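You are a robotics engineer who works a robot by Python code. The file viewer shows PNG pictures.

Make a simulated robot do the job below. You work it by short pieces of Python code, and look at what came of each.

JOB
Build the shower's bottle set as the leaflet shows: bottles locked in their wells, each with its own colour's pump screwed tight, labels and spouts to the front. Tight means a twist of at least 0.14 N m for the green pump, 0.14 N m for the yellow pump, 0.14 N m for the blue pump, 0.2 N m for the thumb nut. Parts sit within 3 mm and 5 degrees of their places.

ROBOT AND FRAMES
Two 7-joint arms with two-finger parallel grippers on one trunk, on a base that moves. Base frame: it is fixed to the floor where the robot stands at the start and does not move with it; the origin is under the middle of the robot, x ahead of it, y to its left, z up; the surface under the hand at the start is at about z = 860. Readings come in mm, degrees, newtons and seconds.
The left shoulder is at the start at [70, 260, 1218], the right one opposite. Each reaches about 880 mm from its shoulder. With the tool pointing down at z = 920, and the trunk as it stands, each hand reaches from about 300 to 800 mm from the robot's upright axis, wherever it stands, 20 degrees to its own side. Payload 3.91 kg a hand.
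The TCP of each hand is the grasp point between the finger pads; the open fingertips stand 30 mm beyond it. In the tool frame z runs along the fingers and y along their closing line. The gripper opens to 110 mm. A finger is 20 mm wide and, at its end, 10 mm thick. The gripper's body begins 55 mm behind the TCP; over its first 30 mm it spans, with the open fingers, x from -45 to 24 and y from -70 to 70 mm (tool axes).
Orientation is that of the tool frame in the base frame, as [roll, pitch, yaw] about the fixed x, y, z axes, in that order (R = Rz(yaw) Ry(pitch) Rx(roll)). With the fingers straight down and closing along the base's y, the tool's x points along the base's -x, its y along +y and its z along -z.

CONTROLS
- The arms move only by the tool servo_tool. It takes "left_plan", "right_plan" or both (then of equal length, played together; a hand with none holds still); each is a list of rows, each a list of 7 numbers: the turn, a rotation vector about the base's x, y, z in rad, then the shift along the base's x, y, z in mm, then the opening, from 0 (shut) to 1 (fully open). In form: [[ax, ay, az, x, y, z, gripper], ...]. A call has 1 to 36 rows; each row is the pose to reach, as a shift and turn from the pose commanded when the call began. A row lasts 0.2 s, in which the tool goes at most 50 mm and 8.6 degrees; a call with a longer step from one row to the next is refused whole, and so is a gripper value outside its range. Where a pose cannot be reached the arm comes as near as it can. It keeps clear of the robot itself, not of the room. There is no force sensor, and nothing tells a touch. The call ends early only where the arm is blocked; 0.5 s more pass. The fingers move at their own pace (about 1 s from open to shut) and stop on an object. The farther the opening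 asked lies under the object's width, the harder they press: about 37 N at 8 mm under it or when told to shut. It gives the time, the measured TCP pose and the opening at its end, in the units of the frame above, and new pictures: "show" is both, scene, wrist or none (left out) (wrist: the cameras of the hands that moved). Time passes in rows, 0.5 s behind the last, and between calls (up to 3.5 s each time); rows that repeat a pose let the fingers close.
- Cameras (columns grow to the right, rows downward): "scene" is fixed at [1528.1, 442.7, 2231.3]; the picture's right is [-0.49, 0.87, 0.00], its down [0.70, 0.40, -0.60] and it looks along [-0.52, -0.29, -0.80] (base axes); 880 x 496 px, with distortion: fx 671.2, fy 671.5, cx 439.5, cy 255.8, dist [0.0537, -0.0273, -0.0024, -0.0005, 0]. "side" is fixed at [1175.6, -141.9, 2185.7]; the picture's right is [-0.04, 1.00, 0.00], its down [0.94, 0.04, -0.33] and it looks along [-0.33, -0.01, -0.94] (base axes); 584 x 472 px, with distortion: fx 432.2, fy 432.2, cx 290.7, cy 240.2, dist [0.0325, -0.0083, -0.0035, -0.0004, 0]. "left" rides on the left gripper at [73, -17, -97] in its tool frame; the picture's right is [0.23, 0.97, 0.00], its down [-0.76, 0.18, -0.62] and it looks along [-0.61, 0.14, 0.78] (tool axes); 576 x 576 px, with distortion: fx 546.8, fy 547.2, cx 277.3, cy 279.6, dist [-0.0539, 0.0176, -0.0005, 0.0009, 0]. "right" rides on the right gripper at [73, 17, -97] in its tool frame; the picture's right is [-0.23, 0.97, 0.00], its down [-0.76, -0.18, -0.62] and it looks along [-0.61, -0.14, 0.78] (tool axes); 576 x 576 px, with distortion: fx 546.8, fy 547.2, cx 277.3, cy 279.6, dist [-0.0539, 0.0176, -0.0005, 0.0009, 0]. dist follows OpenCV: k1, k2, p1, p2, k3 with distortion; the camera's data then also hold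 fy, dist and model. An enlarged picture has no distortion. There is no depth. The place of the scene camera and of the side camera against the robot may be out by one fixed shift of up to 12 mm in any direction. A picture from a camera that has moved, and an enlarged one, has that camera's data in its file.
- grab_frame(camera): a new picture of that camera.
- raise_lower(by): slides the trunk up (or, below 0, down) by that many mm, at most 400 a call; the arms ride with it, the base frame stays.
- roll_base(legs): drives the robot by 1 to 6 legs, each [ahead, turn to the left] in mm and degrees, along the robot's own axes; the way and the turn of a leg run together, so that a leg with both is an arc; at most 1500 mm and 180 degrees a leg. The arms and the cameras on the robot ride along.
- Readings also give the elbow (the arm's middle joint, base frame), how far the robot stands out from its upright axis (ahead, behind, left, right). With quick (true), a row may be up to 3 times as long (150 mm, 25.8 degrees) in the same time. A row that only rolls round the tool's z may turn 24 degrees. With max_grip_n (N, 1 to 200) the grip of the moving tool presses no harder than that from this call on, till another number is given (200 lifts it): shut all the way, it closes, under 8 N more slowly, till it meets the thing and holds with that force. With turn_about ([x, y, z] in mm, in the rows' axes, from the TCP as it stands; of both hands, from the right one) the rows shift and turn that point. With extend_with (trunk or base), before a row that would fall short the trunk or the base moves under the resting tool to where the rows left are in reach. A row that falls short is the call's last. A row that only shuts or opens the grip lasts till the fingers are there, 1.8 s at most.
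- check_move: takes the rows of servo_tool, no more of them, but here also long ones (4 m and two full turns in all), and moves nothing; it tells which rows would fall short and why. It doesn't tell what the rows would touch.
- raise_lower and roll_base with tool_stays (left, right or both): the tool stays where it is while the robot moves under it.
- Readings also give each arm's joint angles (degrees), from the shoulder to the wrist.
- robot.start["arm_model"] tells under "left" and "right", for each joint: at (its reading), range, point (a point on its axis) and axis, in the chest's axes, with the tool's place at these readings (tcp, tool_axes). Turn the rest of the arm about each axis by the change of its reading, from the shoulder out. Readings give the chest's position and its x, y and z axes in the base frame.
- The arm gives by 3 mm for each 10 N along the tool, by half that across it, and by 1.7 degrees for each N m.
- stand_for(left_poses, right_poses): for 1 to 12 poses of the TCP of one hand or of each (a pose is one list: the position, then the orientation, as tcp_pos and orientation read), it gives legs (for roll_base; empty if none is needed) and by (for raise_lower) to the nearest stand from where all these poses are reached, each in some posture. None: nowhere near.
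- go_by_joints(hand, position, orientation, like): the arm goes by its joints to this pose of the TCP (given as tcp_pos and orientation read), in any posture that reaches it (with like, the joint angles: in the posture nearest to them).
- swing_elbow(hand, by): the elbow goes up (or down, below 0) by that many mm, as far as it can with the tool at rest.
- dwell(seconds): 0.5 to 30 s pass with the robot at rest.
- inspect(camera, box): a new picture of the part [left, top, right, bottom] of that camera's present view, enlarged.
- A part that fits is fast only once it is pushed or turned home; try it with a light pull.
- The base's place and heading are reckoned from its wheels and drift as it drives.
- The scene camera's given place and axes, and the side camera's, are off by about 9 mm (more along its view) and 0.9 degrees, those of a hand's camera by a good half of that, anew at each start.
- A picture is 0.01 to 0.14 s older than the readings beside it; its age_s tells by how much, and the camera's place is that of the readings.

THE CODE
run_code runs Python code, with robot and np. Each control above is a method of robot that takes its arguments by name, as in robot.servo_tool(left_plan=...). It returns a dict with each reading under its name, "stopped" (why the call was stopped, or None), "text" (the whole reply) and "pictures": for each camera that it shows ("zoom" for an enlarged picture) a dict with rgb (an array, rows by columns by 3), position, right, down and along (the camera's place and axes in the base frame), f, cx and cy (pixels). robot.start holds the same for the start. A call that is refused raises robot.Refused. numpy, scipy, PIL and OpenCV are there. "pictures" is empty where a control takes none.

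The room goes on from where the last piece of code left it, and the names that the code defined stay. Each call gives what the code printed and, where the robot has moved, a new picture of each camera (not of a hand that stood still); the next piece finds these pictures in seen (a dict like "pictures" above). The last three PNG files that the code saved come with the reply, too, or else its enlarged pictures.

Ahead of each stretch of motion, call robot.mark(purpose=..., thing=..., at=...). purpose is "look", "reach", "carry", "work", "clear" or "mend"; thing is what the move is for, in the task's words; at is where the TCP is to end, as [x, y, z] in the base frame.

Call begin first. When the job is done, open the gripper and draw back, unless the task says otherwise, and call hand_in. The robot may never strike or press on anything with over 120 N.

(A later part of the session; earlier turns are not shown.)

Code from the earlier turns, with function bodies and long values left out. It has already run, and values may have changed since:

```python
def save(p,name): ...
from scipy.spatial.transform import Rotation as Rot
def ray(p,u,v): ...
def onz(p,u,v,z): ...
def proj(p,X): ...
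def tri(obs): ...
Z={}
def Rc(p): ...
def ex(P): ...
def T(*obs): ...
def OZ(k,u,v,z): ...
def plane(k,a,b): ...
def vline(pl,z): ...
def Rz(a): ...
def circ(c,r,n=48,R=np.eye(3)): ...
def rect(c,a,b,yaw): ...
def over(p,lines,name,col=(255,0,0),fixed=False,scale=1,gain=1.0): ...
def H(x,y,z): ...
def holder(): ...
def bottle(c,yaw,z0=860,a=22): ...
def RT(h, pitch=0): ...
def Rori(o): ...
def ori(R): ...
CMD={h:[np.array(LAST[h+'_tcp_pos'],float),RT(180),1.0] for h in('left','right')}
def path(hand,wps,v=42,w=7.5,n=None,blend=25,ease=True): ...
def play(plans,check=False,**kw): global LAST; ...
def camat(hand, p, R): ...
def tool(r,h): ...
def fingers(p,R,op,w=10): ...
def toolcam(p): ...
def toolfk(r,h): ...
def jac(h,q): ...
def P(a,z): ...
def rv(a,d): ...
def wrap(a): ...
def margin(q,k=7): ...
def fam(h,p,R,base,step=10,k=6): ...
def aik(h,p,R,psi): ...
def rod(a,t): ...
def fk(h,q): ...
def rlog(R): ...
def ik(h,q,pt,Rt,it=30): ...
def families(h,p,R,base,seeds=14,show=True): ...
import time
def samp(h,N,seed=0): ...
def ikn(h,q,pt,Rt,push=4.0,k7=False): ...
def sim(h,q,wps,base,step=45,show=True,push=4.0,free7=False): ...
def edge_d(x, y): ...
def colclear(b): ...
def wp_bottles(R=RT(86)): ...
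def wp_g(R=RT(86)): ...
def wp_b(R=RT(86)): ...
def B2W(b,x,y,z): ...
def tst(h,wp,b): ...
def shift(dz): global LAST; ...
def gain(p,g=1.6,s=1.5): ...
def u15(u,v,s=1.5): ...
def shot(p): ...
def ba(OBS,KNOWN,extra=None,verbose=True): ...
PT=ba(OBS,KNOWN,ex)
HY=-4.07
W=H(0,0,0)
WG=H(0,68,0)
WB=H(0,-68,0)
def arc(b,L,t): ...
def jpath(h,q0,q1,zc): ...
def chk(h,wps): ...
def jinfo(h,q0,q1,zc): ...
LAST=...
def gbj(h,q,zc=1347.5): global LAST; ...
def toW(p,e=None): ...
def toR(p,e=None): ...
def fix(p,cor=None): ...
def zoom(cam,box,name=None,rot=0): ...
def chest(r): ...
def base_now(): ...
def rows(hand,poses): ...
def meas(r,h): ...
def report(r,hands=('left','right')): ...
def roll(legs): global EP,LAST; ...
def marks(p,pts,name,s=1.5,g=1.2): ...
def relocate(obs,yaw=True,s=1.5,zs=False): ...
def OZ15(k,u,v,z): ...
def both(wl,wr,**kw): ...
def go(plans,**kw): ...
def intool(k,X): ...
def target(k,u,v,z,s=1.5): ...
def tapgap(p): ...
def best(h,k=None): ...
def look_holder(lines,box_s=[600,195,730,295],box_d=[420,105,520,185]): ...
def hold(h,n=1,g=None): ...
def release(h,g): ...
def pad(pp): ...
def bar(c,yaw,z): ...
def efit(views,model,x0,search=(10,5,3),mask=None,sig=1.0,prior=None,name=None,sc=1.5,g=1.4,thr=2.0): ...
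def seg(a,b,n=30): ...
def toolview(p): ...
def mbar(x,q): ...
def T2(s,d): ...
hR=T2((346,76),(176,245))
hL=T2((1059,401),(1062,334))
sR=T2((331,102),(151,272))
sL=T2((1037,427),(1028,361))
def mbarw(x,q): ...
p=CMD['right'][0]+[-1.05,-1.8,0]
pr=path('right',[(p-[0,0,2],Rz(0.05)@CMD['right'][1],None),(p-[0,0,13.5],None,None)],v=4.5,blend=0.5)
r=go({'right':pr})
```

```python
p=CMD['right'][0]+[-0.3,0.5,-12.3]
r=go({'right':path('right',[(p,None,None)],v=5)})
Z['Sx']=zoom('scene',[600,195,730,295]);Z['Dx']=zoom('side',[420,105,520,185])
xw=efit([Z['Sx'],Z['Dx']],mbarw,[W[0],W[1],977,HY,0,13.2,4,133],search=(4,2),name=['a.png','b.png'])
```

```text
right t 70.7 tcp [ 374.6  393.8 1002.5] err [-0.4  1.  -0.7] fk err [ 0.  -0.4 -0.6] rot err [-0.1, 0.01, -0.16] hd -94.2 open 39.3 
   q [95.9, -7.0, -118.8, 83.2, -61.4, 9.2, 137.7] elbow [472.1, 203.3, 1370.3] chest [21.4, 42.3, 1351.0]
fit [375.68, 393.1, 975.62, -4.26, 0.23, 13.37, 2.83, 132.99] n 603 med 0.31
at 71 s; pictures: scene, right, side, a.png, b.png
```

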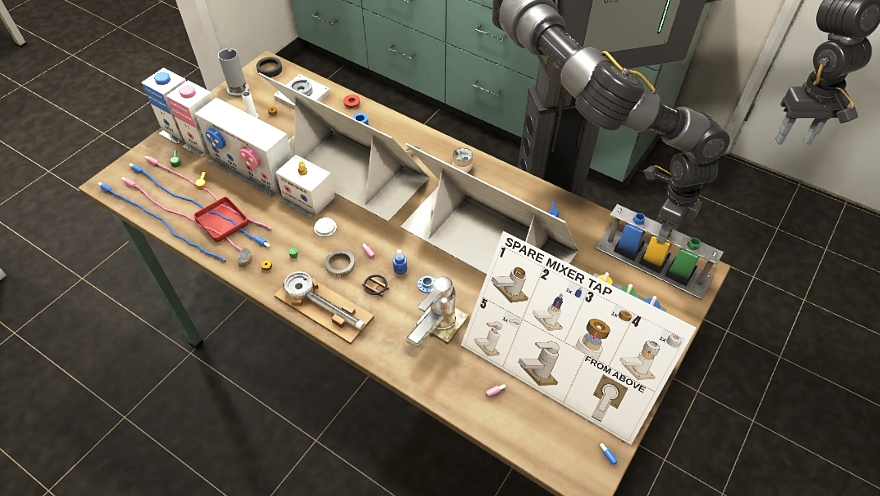

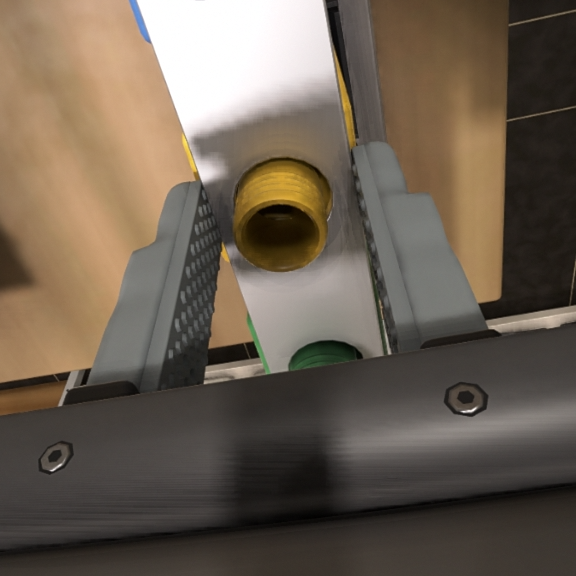

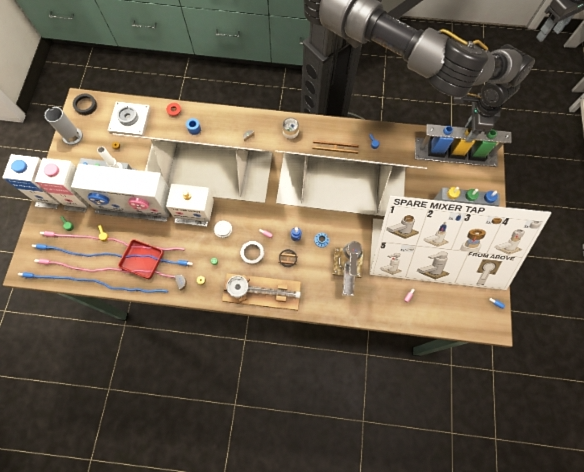

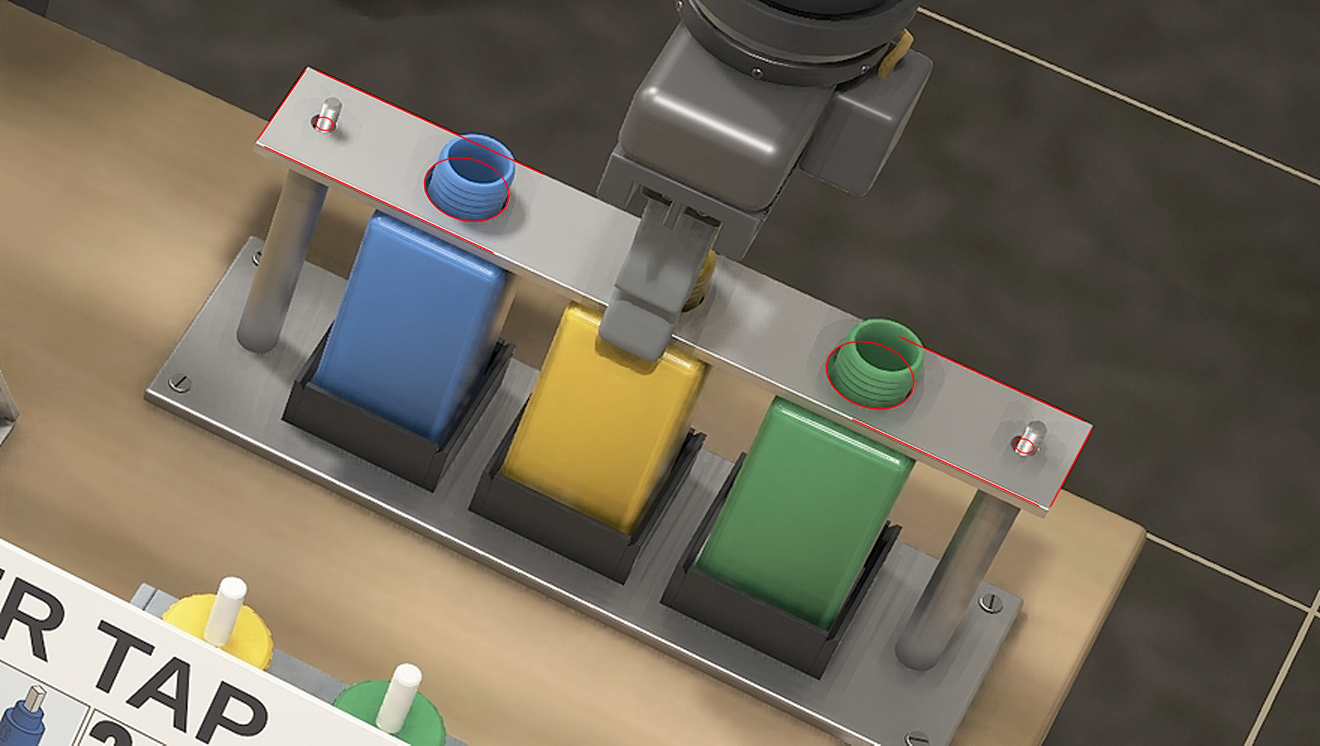

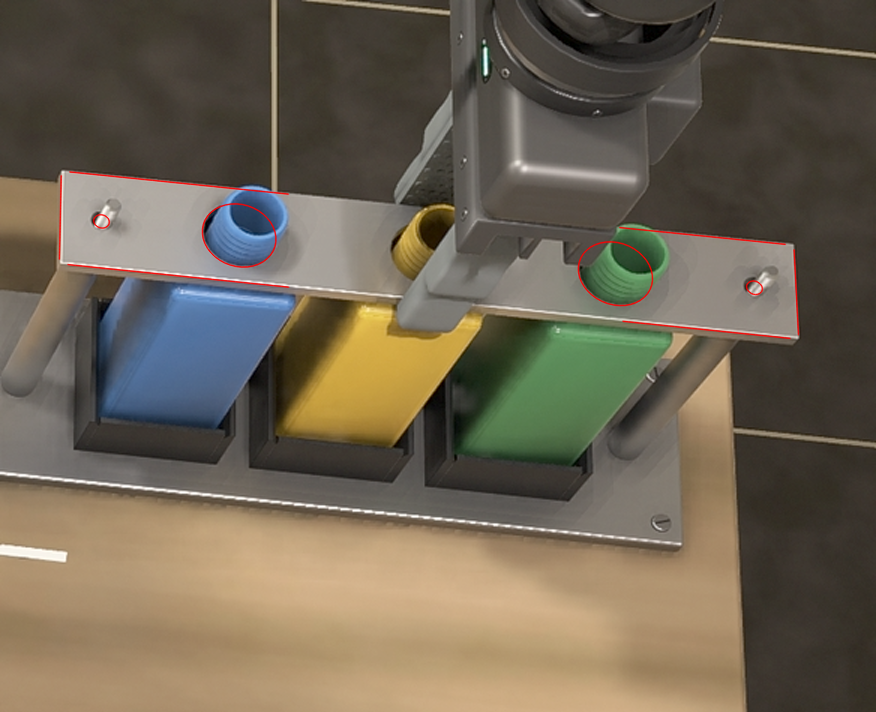

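```python
Z['S15']=zoom('scene',[205,40,345,150],'a.png');Z['D15']=zoom('side',[35,85,165,190],'b.png');Z['D16']=zoom('side',[50,195,150,275]);Z['S16']=zoom('scene',[130,120,260,230],'c.png')
```

```text
at 71 s; pictures: a.png, b.png, c.png
```

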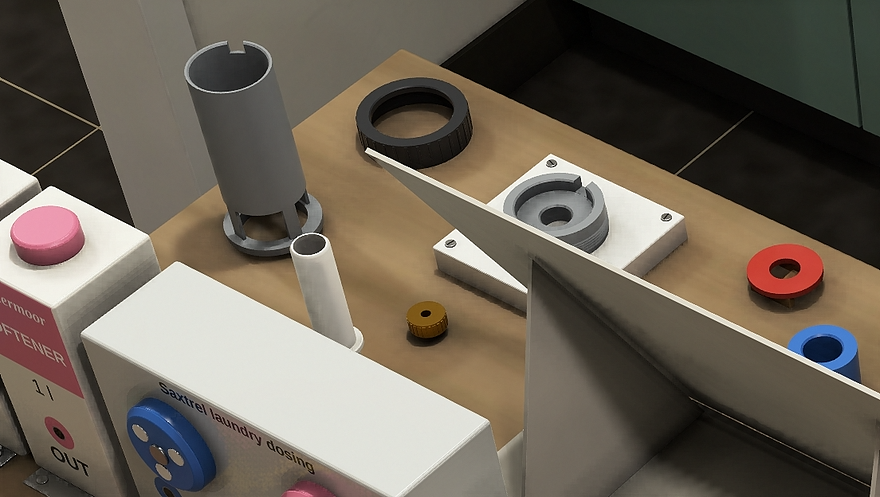

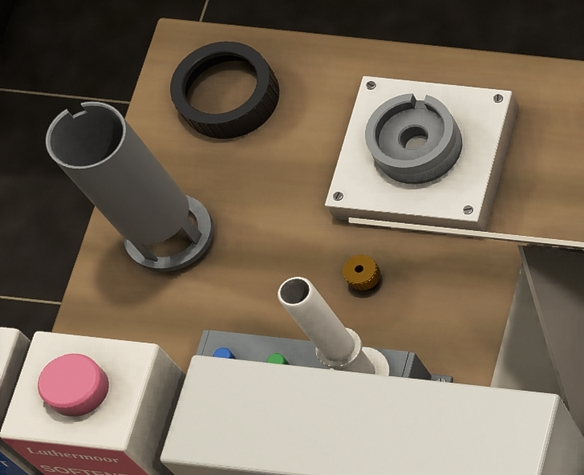

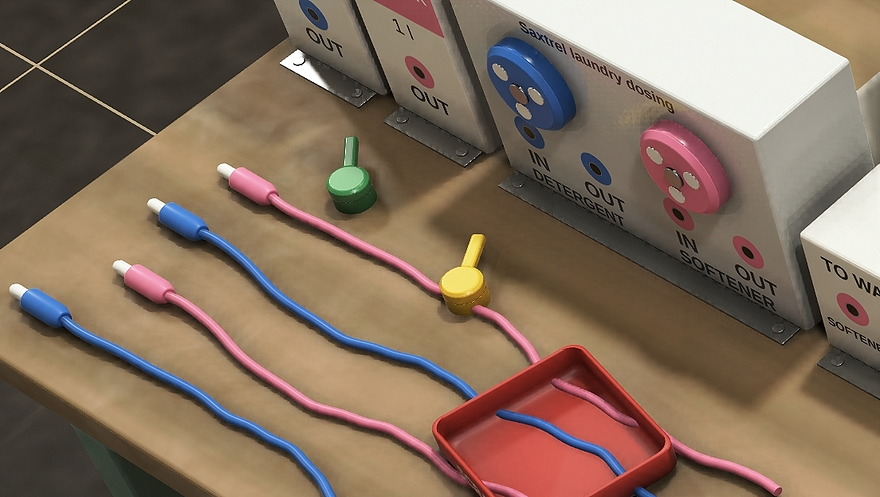

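```python
save(Z['D16'],'a.png');Z['D17']=zoom('side',[100,110,290,235],'b.png');Z['S17']=zoom('scene',[240,60,440,230],'c.png')
```

```text
at 71 s; pictures: a.png, b.png, c.png
```

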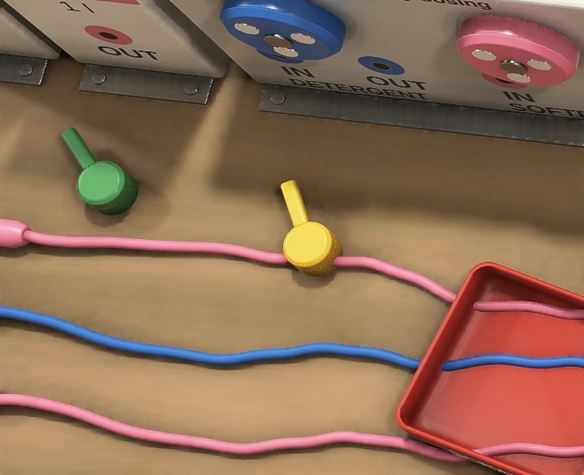

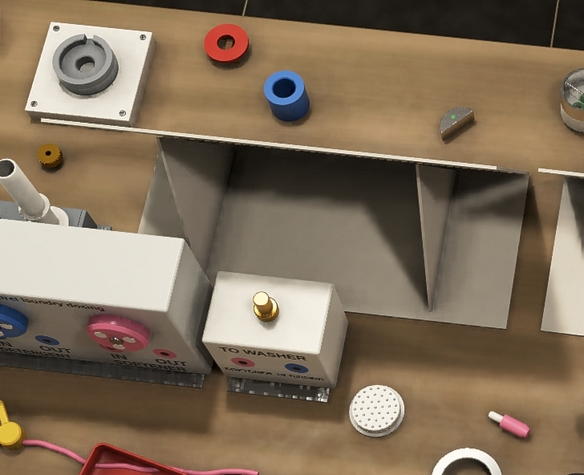

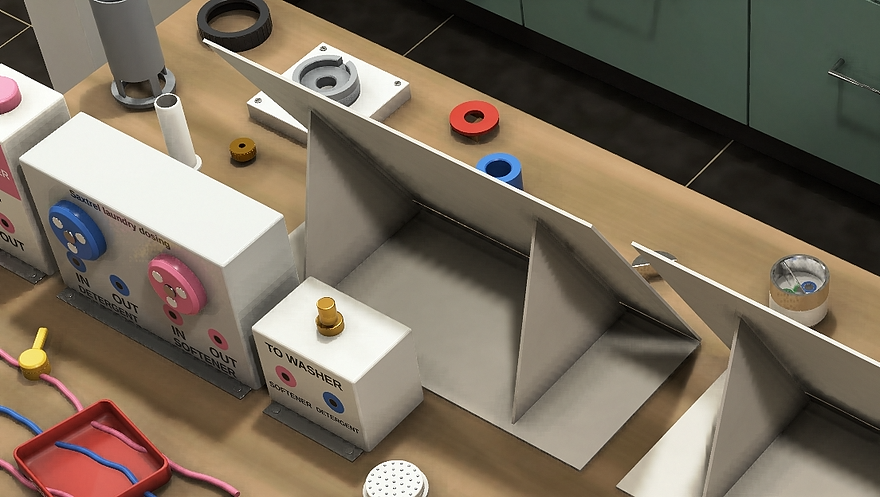

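```python
L=[('nut2',('S15',426,313),('D15',359,269)),('tube top',('S15',310,245),('D15',295,291)),('grey top',('S15',228,67),('D15',86,135)),('leaf2 R',('S15',367,150),('D15',349,221)),('leaf2 L',('S17',591,224),('D17',496,167)),
('wb1',('S15',451,243),('D15',338,196)),('wb2',('S15',551,163),('D15',371,85)),('wb3',('S15',666,217),('D15',498,98)),('wbhole',('S15',555,215),('D15',415,137)),('doser c1',('S15',177,263),('D15',193,357)),('doser c2',('S15',488,419),('D15',557,395)),('pinkcap',('S15',46,228),('D15',71,379)),
('spg',('S16',348,180),('D16',101,183)),('spy',('S16',462,282),('D16',307,243)),('spg tip',('S16',352,138),('D16',68,130)),('spy tip',('S16',478,236),('D16',288,183)),('brass',('S17',326,302),('D17',261,299)),('rv1',('S16',299,61),('D16',25,69)),('rv2',('S16',402,119),('D16',98,77)),('rv3',('S16',461,152),('D16',191,89)),('rv4',('S16',518,184),('D16',277,98)),('pump blue',('S16',519,98),('D16',279,44)),('pump pink',('S16',674,179),('D16',513,62))]
for n,a,b in L:
    X,e=T(a,b);PT[n]=X;print(n,X,e)
N1=PT['nut1'][:2];N2=PT['nut2'][:2];res=[];t=time.time()
for hd in(-70,-60,-50,-40):
  for y in(-220,-270,-320,-370):
    x=300
    while colclear((x,y,hd))<45: x-=5
    b=(x,y,hd,1348);R=RT(hd)
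    ws=[tst('left',[(B2W(b,450,260,1210),R),(P(N1,1100)+[-40,0,0],R),(P(N1,893),R)],b),tst('right',[(B2W(b,450,-150,1210),R),(P(N2,1100),R),(P(N2,893),R)],b)]
    res.append((min(ws),ws,b))
for x in sorted(res,reverse=True)[:8]: print(x)
```

```text
nut2 [ 410.4 -777.6  874. ] [0.1, 0.1]
tube top [ 512.1 -749.8 1014.9] [0.1, 0.1]
grey top [ 379.5 -934.6  989.6] [0.3, 0.3]
leaf2 R [ 521.9 -670.  1121.9] [0.4, 0.4]
leaf2 L [ 552.6 -251.2 1124.8] [0.1, 0.1]
wb1 [ 350.5 -802.6  879. ] [0.0, 0.0]
wb2 [ 249.9 -794.5  879.8] [0.4, 0.4]
wb3 [ 256.3 -693.8  878.7] [0.3, 0.3]
wbhole [ 306.8 -745.   895.5] [0.7, 0.7]
doser c1 [ 564.8 -808.3 1014.7] [0.2, 0.2]
doser c2 [ 583.5 -560.4 1018.7] [0.2, 0.2]
pinkcap [ 598.6 -869.9 1040.3] [0.6, 0.6]
spg [ 713.2 -877.6  876.3] [0.0, 0.0]
spy [ 741.4 -761.1  872.8] [0.2, 0.2]
spg tip [ 682.4 -904.   873.4] [0.3, 0.3]
spy tip [ 708.2 -777.2  874.3] [0.4, 0.4]
brass [ 628.2 -486.   985.4] [0.5, 0.5]
rv1 [ 691.6 -889.   958.2] [11.0, 11.0]
rv2 [ 644.8 -902.4  859.3] [0.5, 0.5]
rv3 [ 650.2 -847.9  861.2] [0.2, 0.2]
rv4 [ 652.2 -800.5  858.4] [0.2, 0.2]
pump blue [ 663.4 -753.7  962.5] [0.1, 0.1]
pump pink [ 667.9 -632.4  960.3] [1.1, 1.1]
(15, [15, 18], (160, -320, -40, 1348))
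(15, [15, 18], (155, -370, -40, 1348))
(14, [14, 18], (140, -320, -50, 1348))
(14, [14, 17], (140, -270, -50, 1348))
(13, [13, 18], (135, -370, -50, 1348))
(11, [11, 17], (145, -220, -50, 1348))
(10, [10, 18], (160, -270, -40, 1348))
(9, [12, 9], (125, -270, -60, 1348))
at 71 s; pictures: none, as the robot has not moved
```

```python
b=base_now();print(np.array(b))
robot.mark(purpose='clear',thing='lock bar',at=[450,240,1200])
p=CMD['right'][0]
pr=release('right',0.48)+path('right',[(P(p,1060),None,None),(B2W(b,450,-150,1200),RT(b[2]-110),0.42)],v=44,blend=30)
pl=hold('left',1)+path('left',[(None,RT(85),0.42)],n=len(pr)-1) if len(pr)>9 else None
print(len(pr))
r=go({'right':pr,'left':pl} if pl else {'right':pr})
Z['Sx']=zoom('scene',[600,195,730,295]);Z['Dx']=zoom('side',[420,105,520,185]);Z['Sbar']=Z['Sx'];Z['Dbar']=Z['Dx']
xw=efit([Z['Sx'],Z['Dx']],mbarw,[W[0],W[1],976,HY,0,13.2,4,133],search=(3,2),name=['a.png','b.png'])
legs=[[0,-121],[325,29]];e=b
for l in legs:
    print([round(colclear(arc(e,l[0]*s,l[1]*s))) for s in np.linspace(0,1,6)]);e=arc(e,*l)
print(np.array(e))
```

```text
[  18.    44.    42.4 1351. ]
9
right t 73.5 tcp [ 451.9  237.1 1200.4] err [0.4 0.5 0.4] fk err [-0.2 -0.   0.4] rot err [-0.41, -0.06, 0.03] hd -67.6 open 47.0 
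   q [122.8, 21.1, -112.6, 118.9, -66.9, 22.1, 116.0] elbow [553.6, 30.0, 1535.8] chest [21.5, 42.3, 1349.6]
fit [375.97, 393.46, 975.29, -4.3, 0.34, 13.35, 2.84, 132.94] n 611 med 0.29
[192, 241, 282, 233, 185, 147]
[147, 134, 116, 94, 66, 33]
[ 158.5 -245.2  -49.6]
at 74 s; pictures: scene, right, side, a.png, b.png
```

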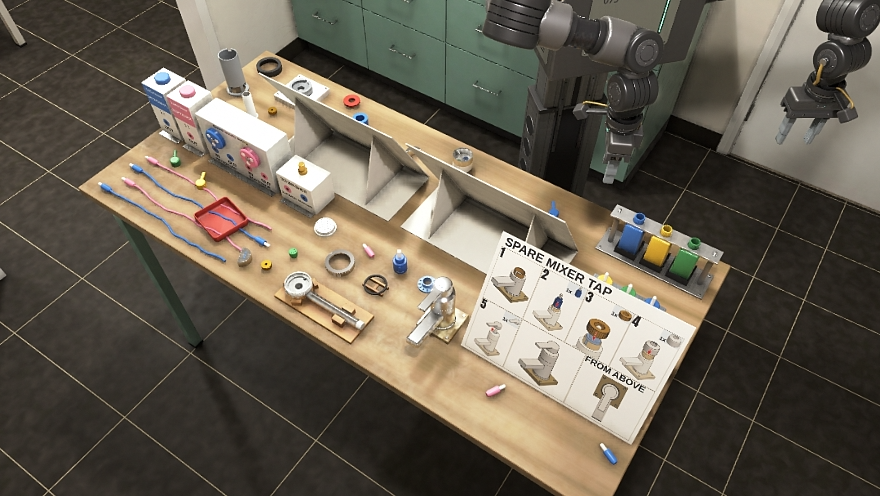

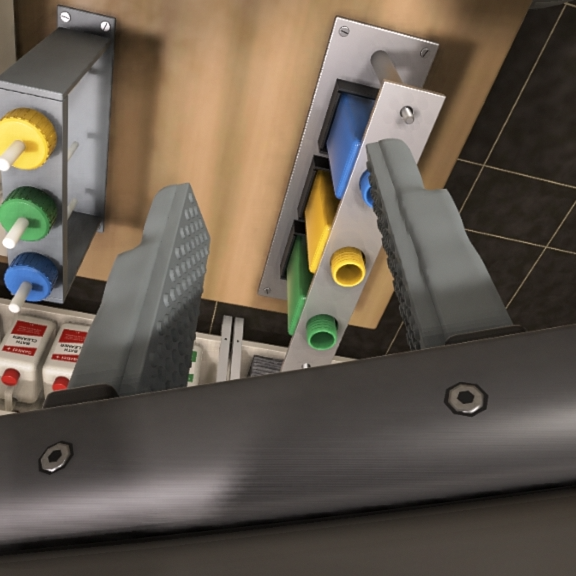

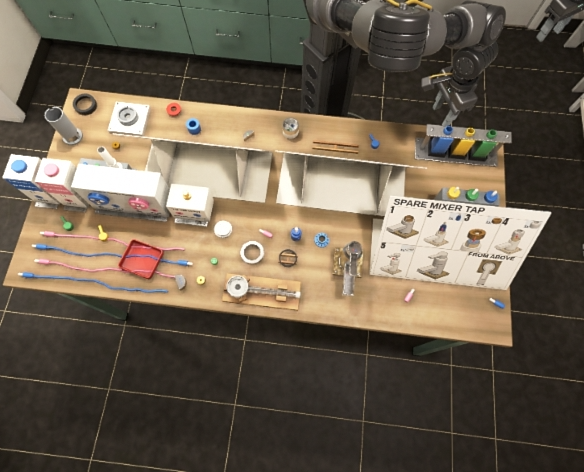

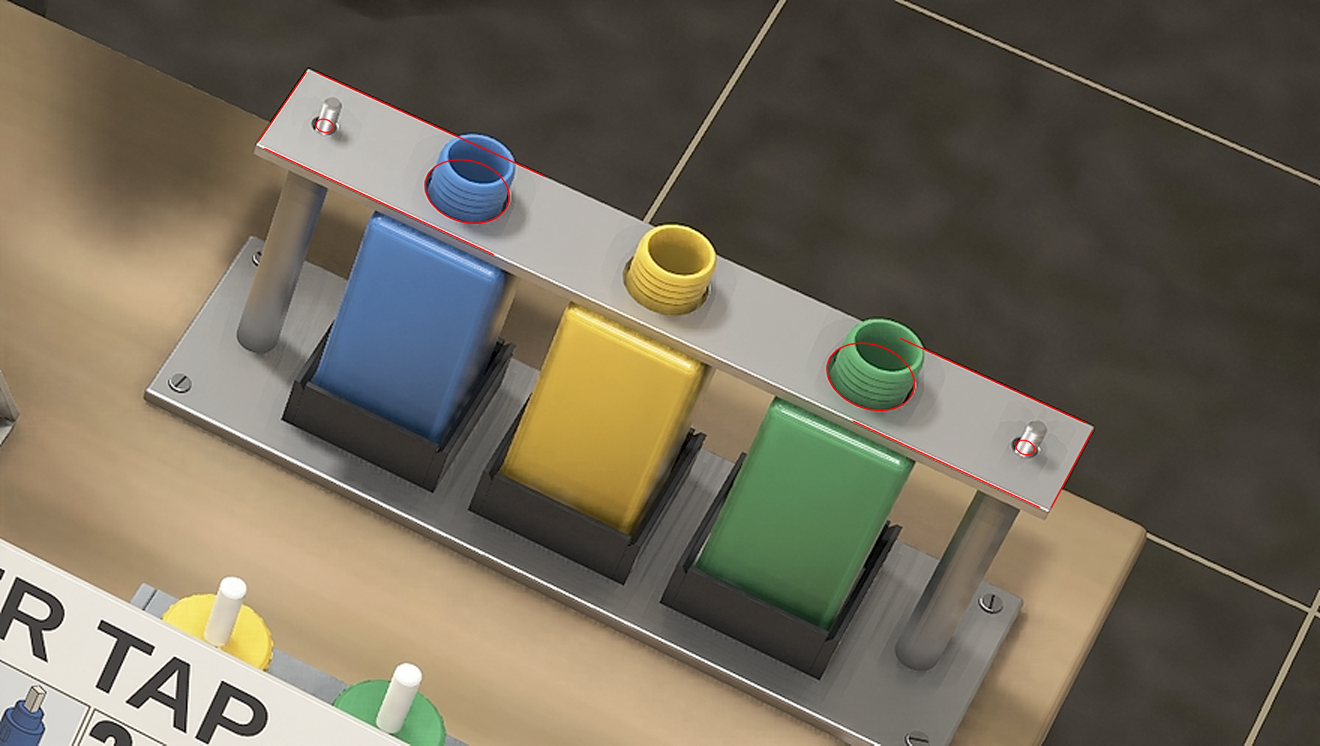

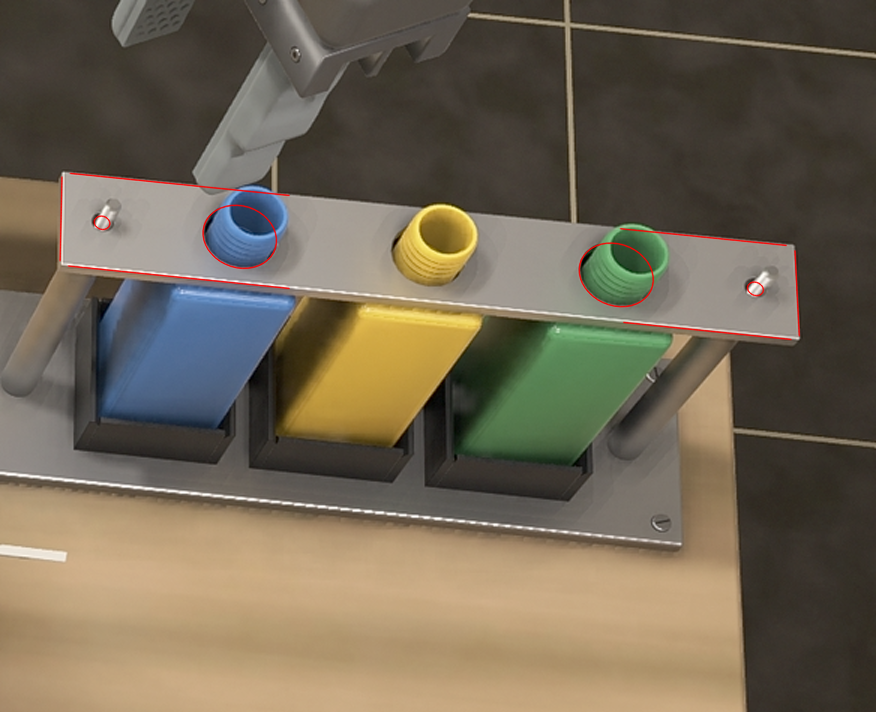

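```python
Z['R18']=zoom('right',[290,0,460,170]);Z['R19']=zoom('right',[0,0,330,330])
def T3(s,d): return T(('Sbar',*u15(*s)),('Dbar',*u15(*d)))
for n,s,d in[('nB',(479,159),(257,209)),('nY',(680,249),(447,227)),('nG',(888,345),(637,247))]:
    X,e=T3(s,d);PT[n]=X;print(n,X,e)
legs=[[0,-125],[325,33]];e=b
for l in legs: e=arc(e,*l)
print(np.array(e),colclear(e))
robot.mark(purpose='reach',thing='the two thumb nuts',at=[410,-778,893])
r=roll(legs)
Z['R20']=zoom('right',[0,0,576,576]);marks(Z['R20'],PT,'a.png');Z['L20']=zoom('left',[0,0,576,576]);marks(Z['L20'],PT,'b.png')
```

```text
nB [370.9 326.1 991.5] [0.5, 0.5]
nY [375.7 393.8 992.3] [0.5, 0.5]
nG [379.9 462.1 991.1] [0.4, 0.4]
[ 147.9 -249.   -49.6] 43.715577794011004
left t 81.4 tcp [ 657.6 -427.4 1207.4] err [-1.   0.4 -2.6] fk err [-0.8  0.1 -2.1] rot err [-0.18, -0.1, 0.11] hd -61.5 open 49.6 
   q [126.9, 37.8, -118.8, 120.0, -71.5, 22.1, -23.8] elbow [727.6, -194.4, 1528.9] chest [158.1, -257.4, 1348.9]
right t 81.4 tcp [ 332.2 -694.9 1199.5] err [-0.5  0.4 -0.5] fk err [-0.1  0.3 -0.1] rot err [0.08, 0.35, -0.28] hd -159.5 open 47.0 
   q [122.8, 21.3, -112.4, 119.0, -66.9, 22.0, 116.5] elbow [127.7, -789.1, 1535.7] chest [158.1, -257.4, 1348.9]
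base [ 152.2 -256.8  -49.2 1348.9] [158.7, -255.4, -48.6]
nut1 624 672; shhole 744 708; ring 830 622; board2 675 706; nut2 245 127; tube top 258 450; leaf2 R 425 670; doser c1 142 517; doser c2 607 585; pinkcap 9 590; spg 113 514; spy 270 548; spg tip 73 479; spy tip 249 519; brass 693 598; rv1 56 579; rv2 74 427; rv3 152 441; rv4 219 447; pump blue 263 573; pump pink 449 589; 
scrFL 33 820; scrFR 162 736; scrNL 84 838; ring 57 60; barhole 183 330; barh1 141 374; spb 275 698; leaf2 L 326 687;
at 81 s; pictures: scene, right, left, side, a.png, b.png
```

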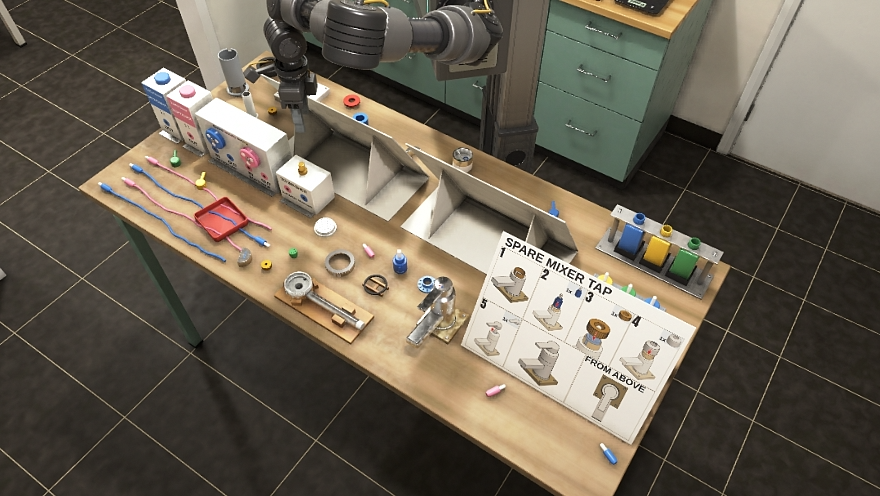

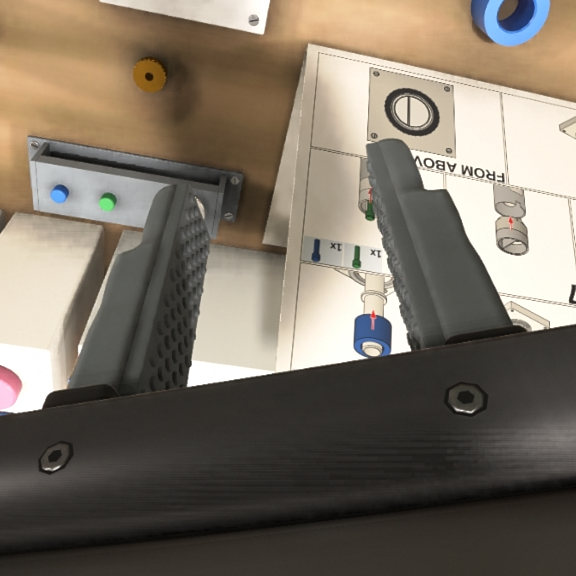

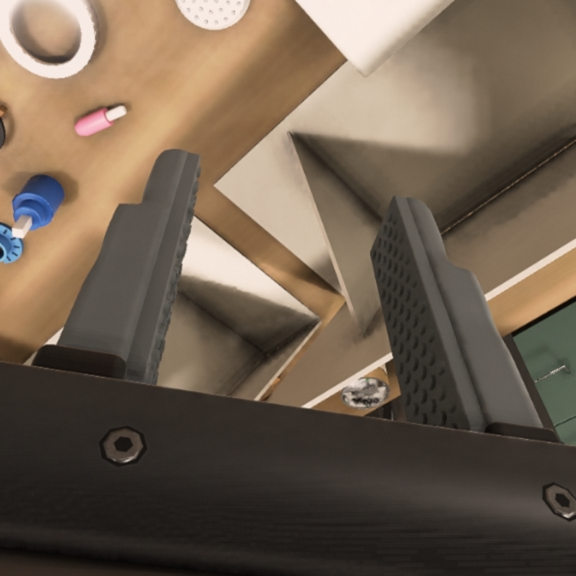

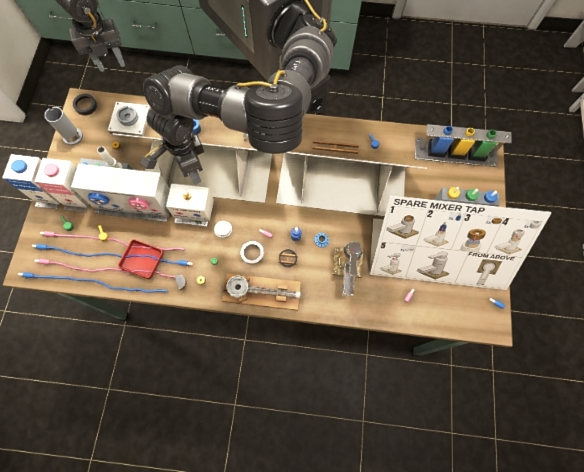

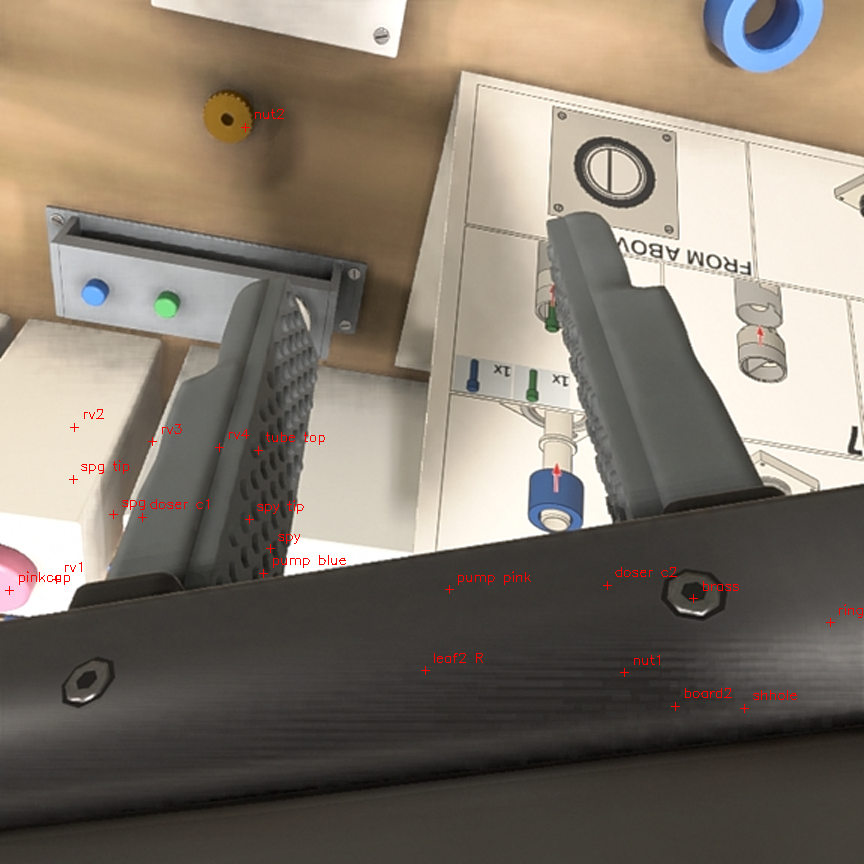

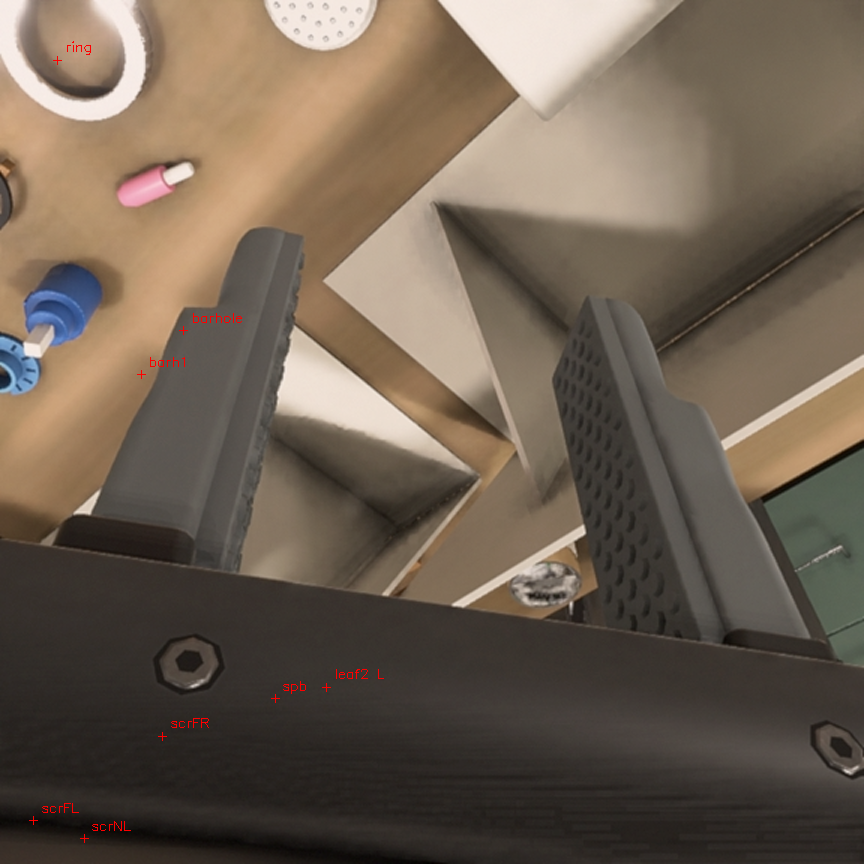

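```python
for k in('barhole','barh1','rv1'): PT.pop(k,None)
PT['wb4']=PT['wb1']+PT['wb3']-PT['wb2'];PT['cart']=np.array([707.3,-145.4,930.7])
relocate([('R20',227,119,PT['nut2']),('R20',381,36,PT['wb4']),('L20',72,44,PT['ring']),('L20',33,349,PT['cart'])])
CMD['right'][0]=best('right','R20');CMD['left'][0]=best('left','L20')
print('stand',OZ15('R20',47,207,863),OZ15('R20',366,262,863),'leaf2 foot',OZ15('R20',462,72,863),np.array(base_now()))
b=base_now()
wl=[([800,-432,1130],RT(-10),0.42),(P(N1,1020),RT(40),None),(P(N1,945),RT(55),None)]
wr=[([395,-780,1130],RT(190),0.42),(P(N2,1020),RT(180),None),(P(N2,945),None,None)]
sim('left',LAST['left_joint angles'],[(w[0],w[1]) for w in wl]+[(P(N1,893),RT(55))],b);sim('right',LAST['right_joint angles'],[(w[0],RT(180)) for w in wr]+[(P(N2,893),RT(180))],b)
pp=both(wl,wr,w=8.0,blend=35);print(len(pp['left']))
r=go(pp)
if r:
    Z['R21']=zoom('right',[170,60,410,300],'a.png');Z['L21']=zoom('left',[170,60,410,300],'b.png')
```

```text
drift step [0.85, 8.79, 0.17] total yaw -0.31 res [0.5 1.6 1.5 0.1]
stand [ 477.7 -883.7  863. ] [ 489.6 -697.4  863. ] leaf2 foot [ 373.8 -657.5  863. ] [ 153.1 -248.   -49.  1348.9]
[ 800. -432. 1130.] -10 q [ 116.   38. -129.   91.  -67.   20.   -1.] elbow [ 747. -208. 1467.] err 0.0 margin 14
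[ 870.3 -434.4 1020. ] 40 q [  98.   36. -126.   67.  -63.   18.   32.] elbow [ 758. -241. 1374.] err 0.0 margin 18
[ 870.3 -434.4  945. ] 55 q [  87.   34. -122.   59.  -59.   15.   44.] elbow [ 752. -255. 1317.] err 0.0 margin 19
[ 870.3 -434.4  893. ] 55 q [  81.   30. -122.   50.  -55.   16.   41.] elbow [ 741. -270. 1277.] err 0.0 margin 15
[ 395. -780. 1130.] 180 q [ 113.   16. -123.   93.  -63.   21.  116.] elbow [ 168. -787. 1480.] err 0.1 margin 19
[ 410.4 -777.6 1020. ] 180 q [ 101.   13. -125.   86.  -58.   13.  114.] elbow [ 201. -791. 1400.] err 0.0 margin 22
[ 410.4 -777.6  945. ] 180 q [  91.   11. -126.   79.  -55.    8.  111.] elbow [ 212. -788. 1340.] err 0.0 margin 21
[ 410.4 -777.6  893. ] 180 q [  85.   10. -126.   72.  -53.    6.  107.] elbow [ 218. -780. 1296.] err 0.1 margin 21
17
left t 85.2 tcp [ 868.6 -434.2  945.2] err [-1.7  0.2  0.2] fk err [-2.   0.1  0.1] rot err [0.3, -0.09, 0.09] hd 55.1 open 46.2 
   q [85.9, 33.5, -120.3, 57.0, -60.4, 14.0, 42.4] elbow [754.0, -262.6, 1314.5] chest [155.7, -257.6, 1354.0]
right t 85.2 tcp [ 409.3 -776.9  946.2] err [-1.1  0.7  1.2] fk err [-2.3  0.4  0.3] rot err [-0.1, 0.0, -0.01] hd 180.0 open 47.0 
   q [90.6, 11.1, -125.8, 78.0, -55.2, 7.6, 110.2] elbow [216.6, -795.7, 1340.9] chest [155.7, -257.6, 1354.0]
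at 85 s; pictures: scene, right, left, side, a.png, b.png
```

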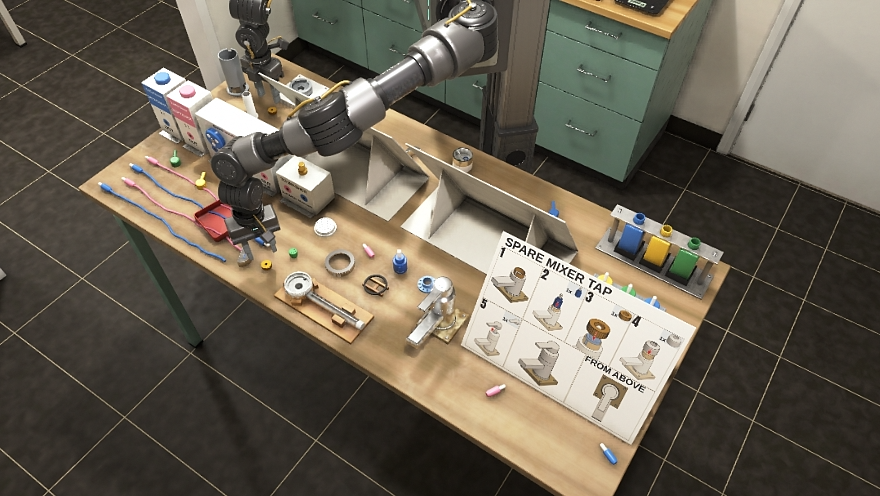

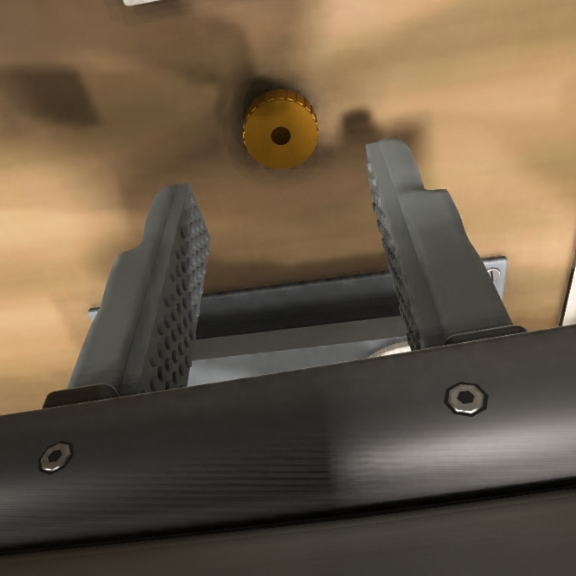

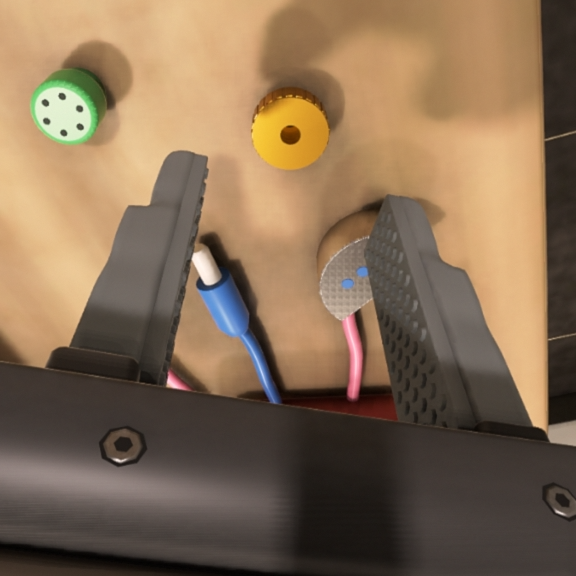

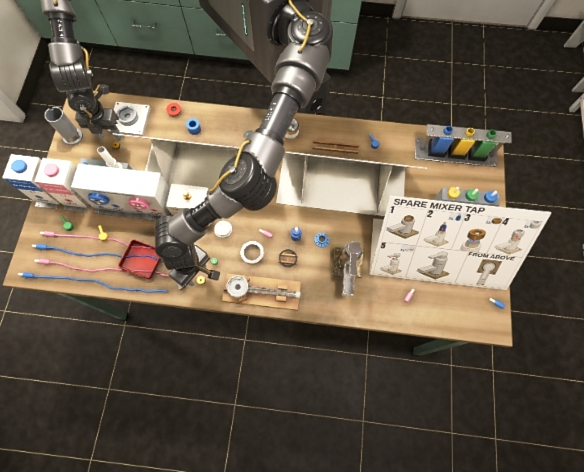

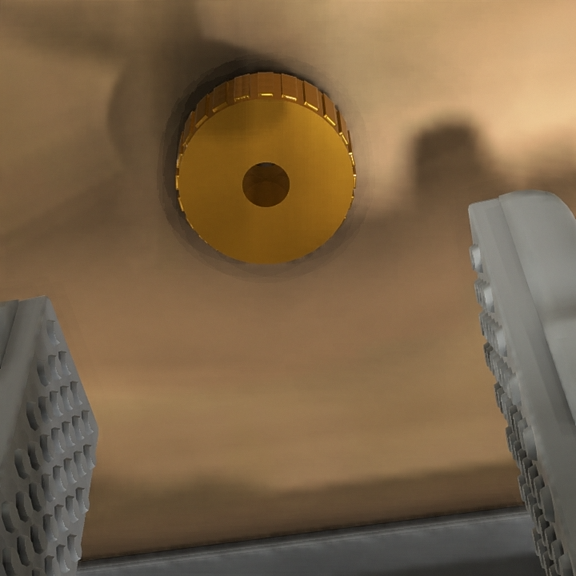

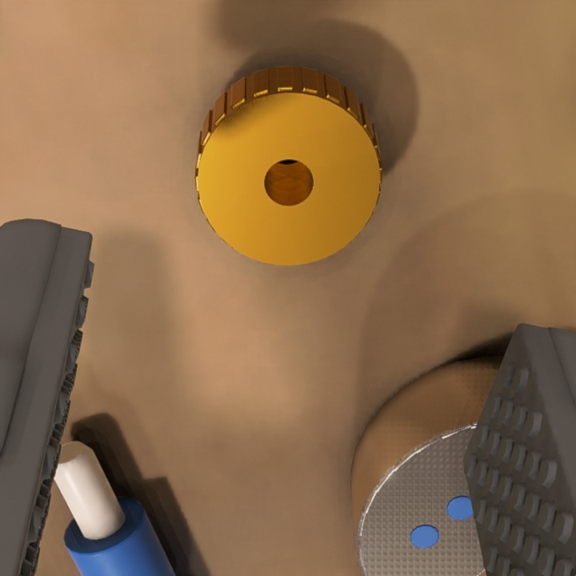

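```python
def fitnut(k,uv,z,name=None,r=(13,3.4)):
    q=toolview(Z[k]);X=onz(q,*uv,z)
    return efit([q],lambda x,q:[circ([x[0],x[1],z],x[2],72),circ([x[0],x[1],z],x[3],40)],[X[0],X[1],*r],search=(6,3),name=name)
zr=best('right','R21')[2]-873.7;zl=best('left','L21')[2]-873.7;print(zr,zl)
nr_=fitnut('R21',(266,184),zr,'a.png');nl_=fitnut('L21',(289,182),zl,'b.png')
tr_=CMD['right'][0]+CMD['right'][1]@[nr_[0],nr_[1],zr-19];tl_=CMD['left'][0]+CMD['left'][1]@[nl_[0],nl_[1],zl-19];print(tr_,tl_)
pp=both([(tl_+[0,0,20],None,0.38),(tl_,None,None)],[(tr_+[0,0,20],None,0.38),(tr_,None,None)],v=16,blend=5)
for h in pp: pp[h].append((pp[h][-1][0],pp[h][-1][1],0.0))
r=go(pp,max_grip_n=20)
Z['R22']=zoom('right',[180,120,400,340]);Z['L22']=zoom('left',[180,120,400,340]);save(np.hstack([gain(Z['R22'],1.4,1),gain(Z['L22'],1.4,1)]),'c.png')
```

```text
71.82367333721334 71.35438079618427
fit [-1.3, -0.72, 12.55, 3.36] n 114 med 0.41
fit [2.33, 0.02, 12.4, 3.34] n 114 med 0.13
[ 411.7 -778.3  892.2] [ 871.6 -432.5  892.6]
left t 87.9 tcp [ 870.5 -431.7  893.1] err [-1.1  0.8  0.5] fk err [-2.   0.   1.3] rot err [0.36, -0.01, 0.09] hd 55.1 open 24.0 
   q [79.5, 30.1, -120.9, 48.1, -56.1, 15.8, 39.7] elbow [741.5, -280.4, 1275.4] chest [154.5, -257.0, 1353.1]
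right t 87.9 tcp [ 409.8 -777.7  893.1] err [-1.9  0.6  0.9] fk err [-2.7  0.8  0.4] rot err [0.0, 0.4, -0.11] hd 179.9 open 23.7 
   q [84.3, 8.8, -127.0, 70.0, -52.6, 6.9, 106.5] elbow [227.7, -784.7, 1298.2] chest [154.5, -257.0, 1353.1]
at 88 s; pictures: scene, right, left, side, a.png, b.png, c.png
```

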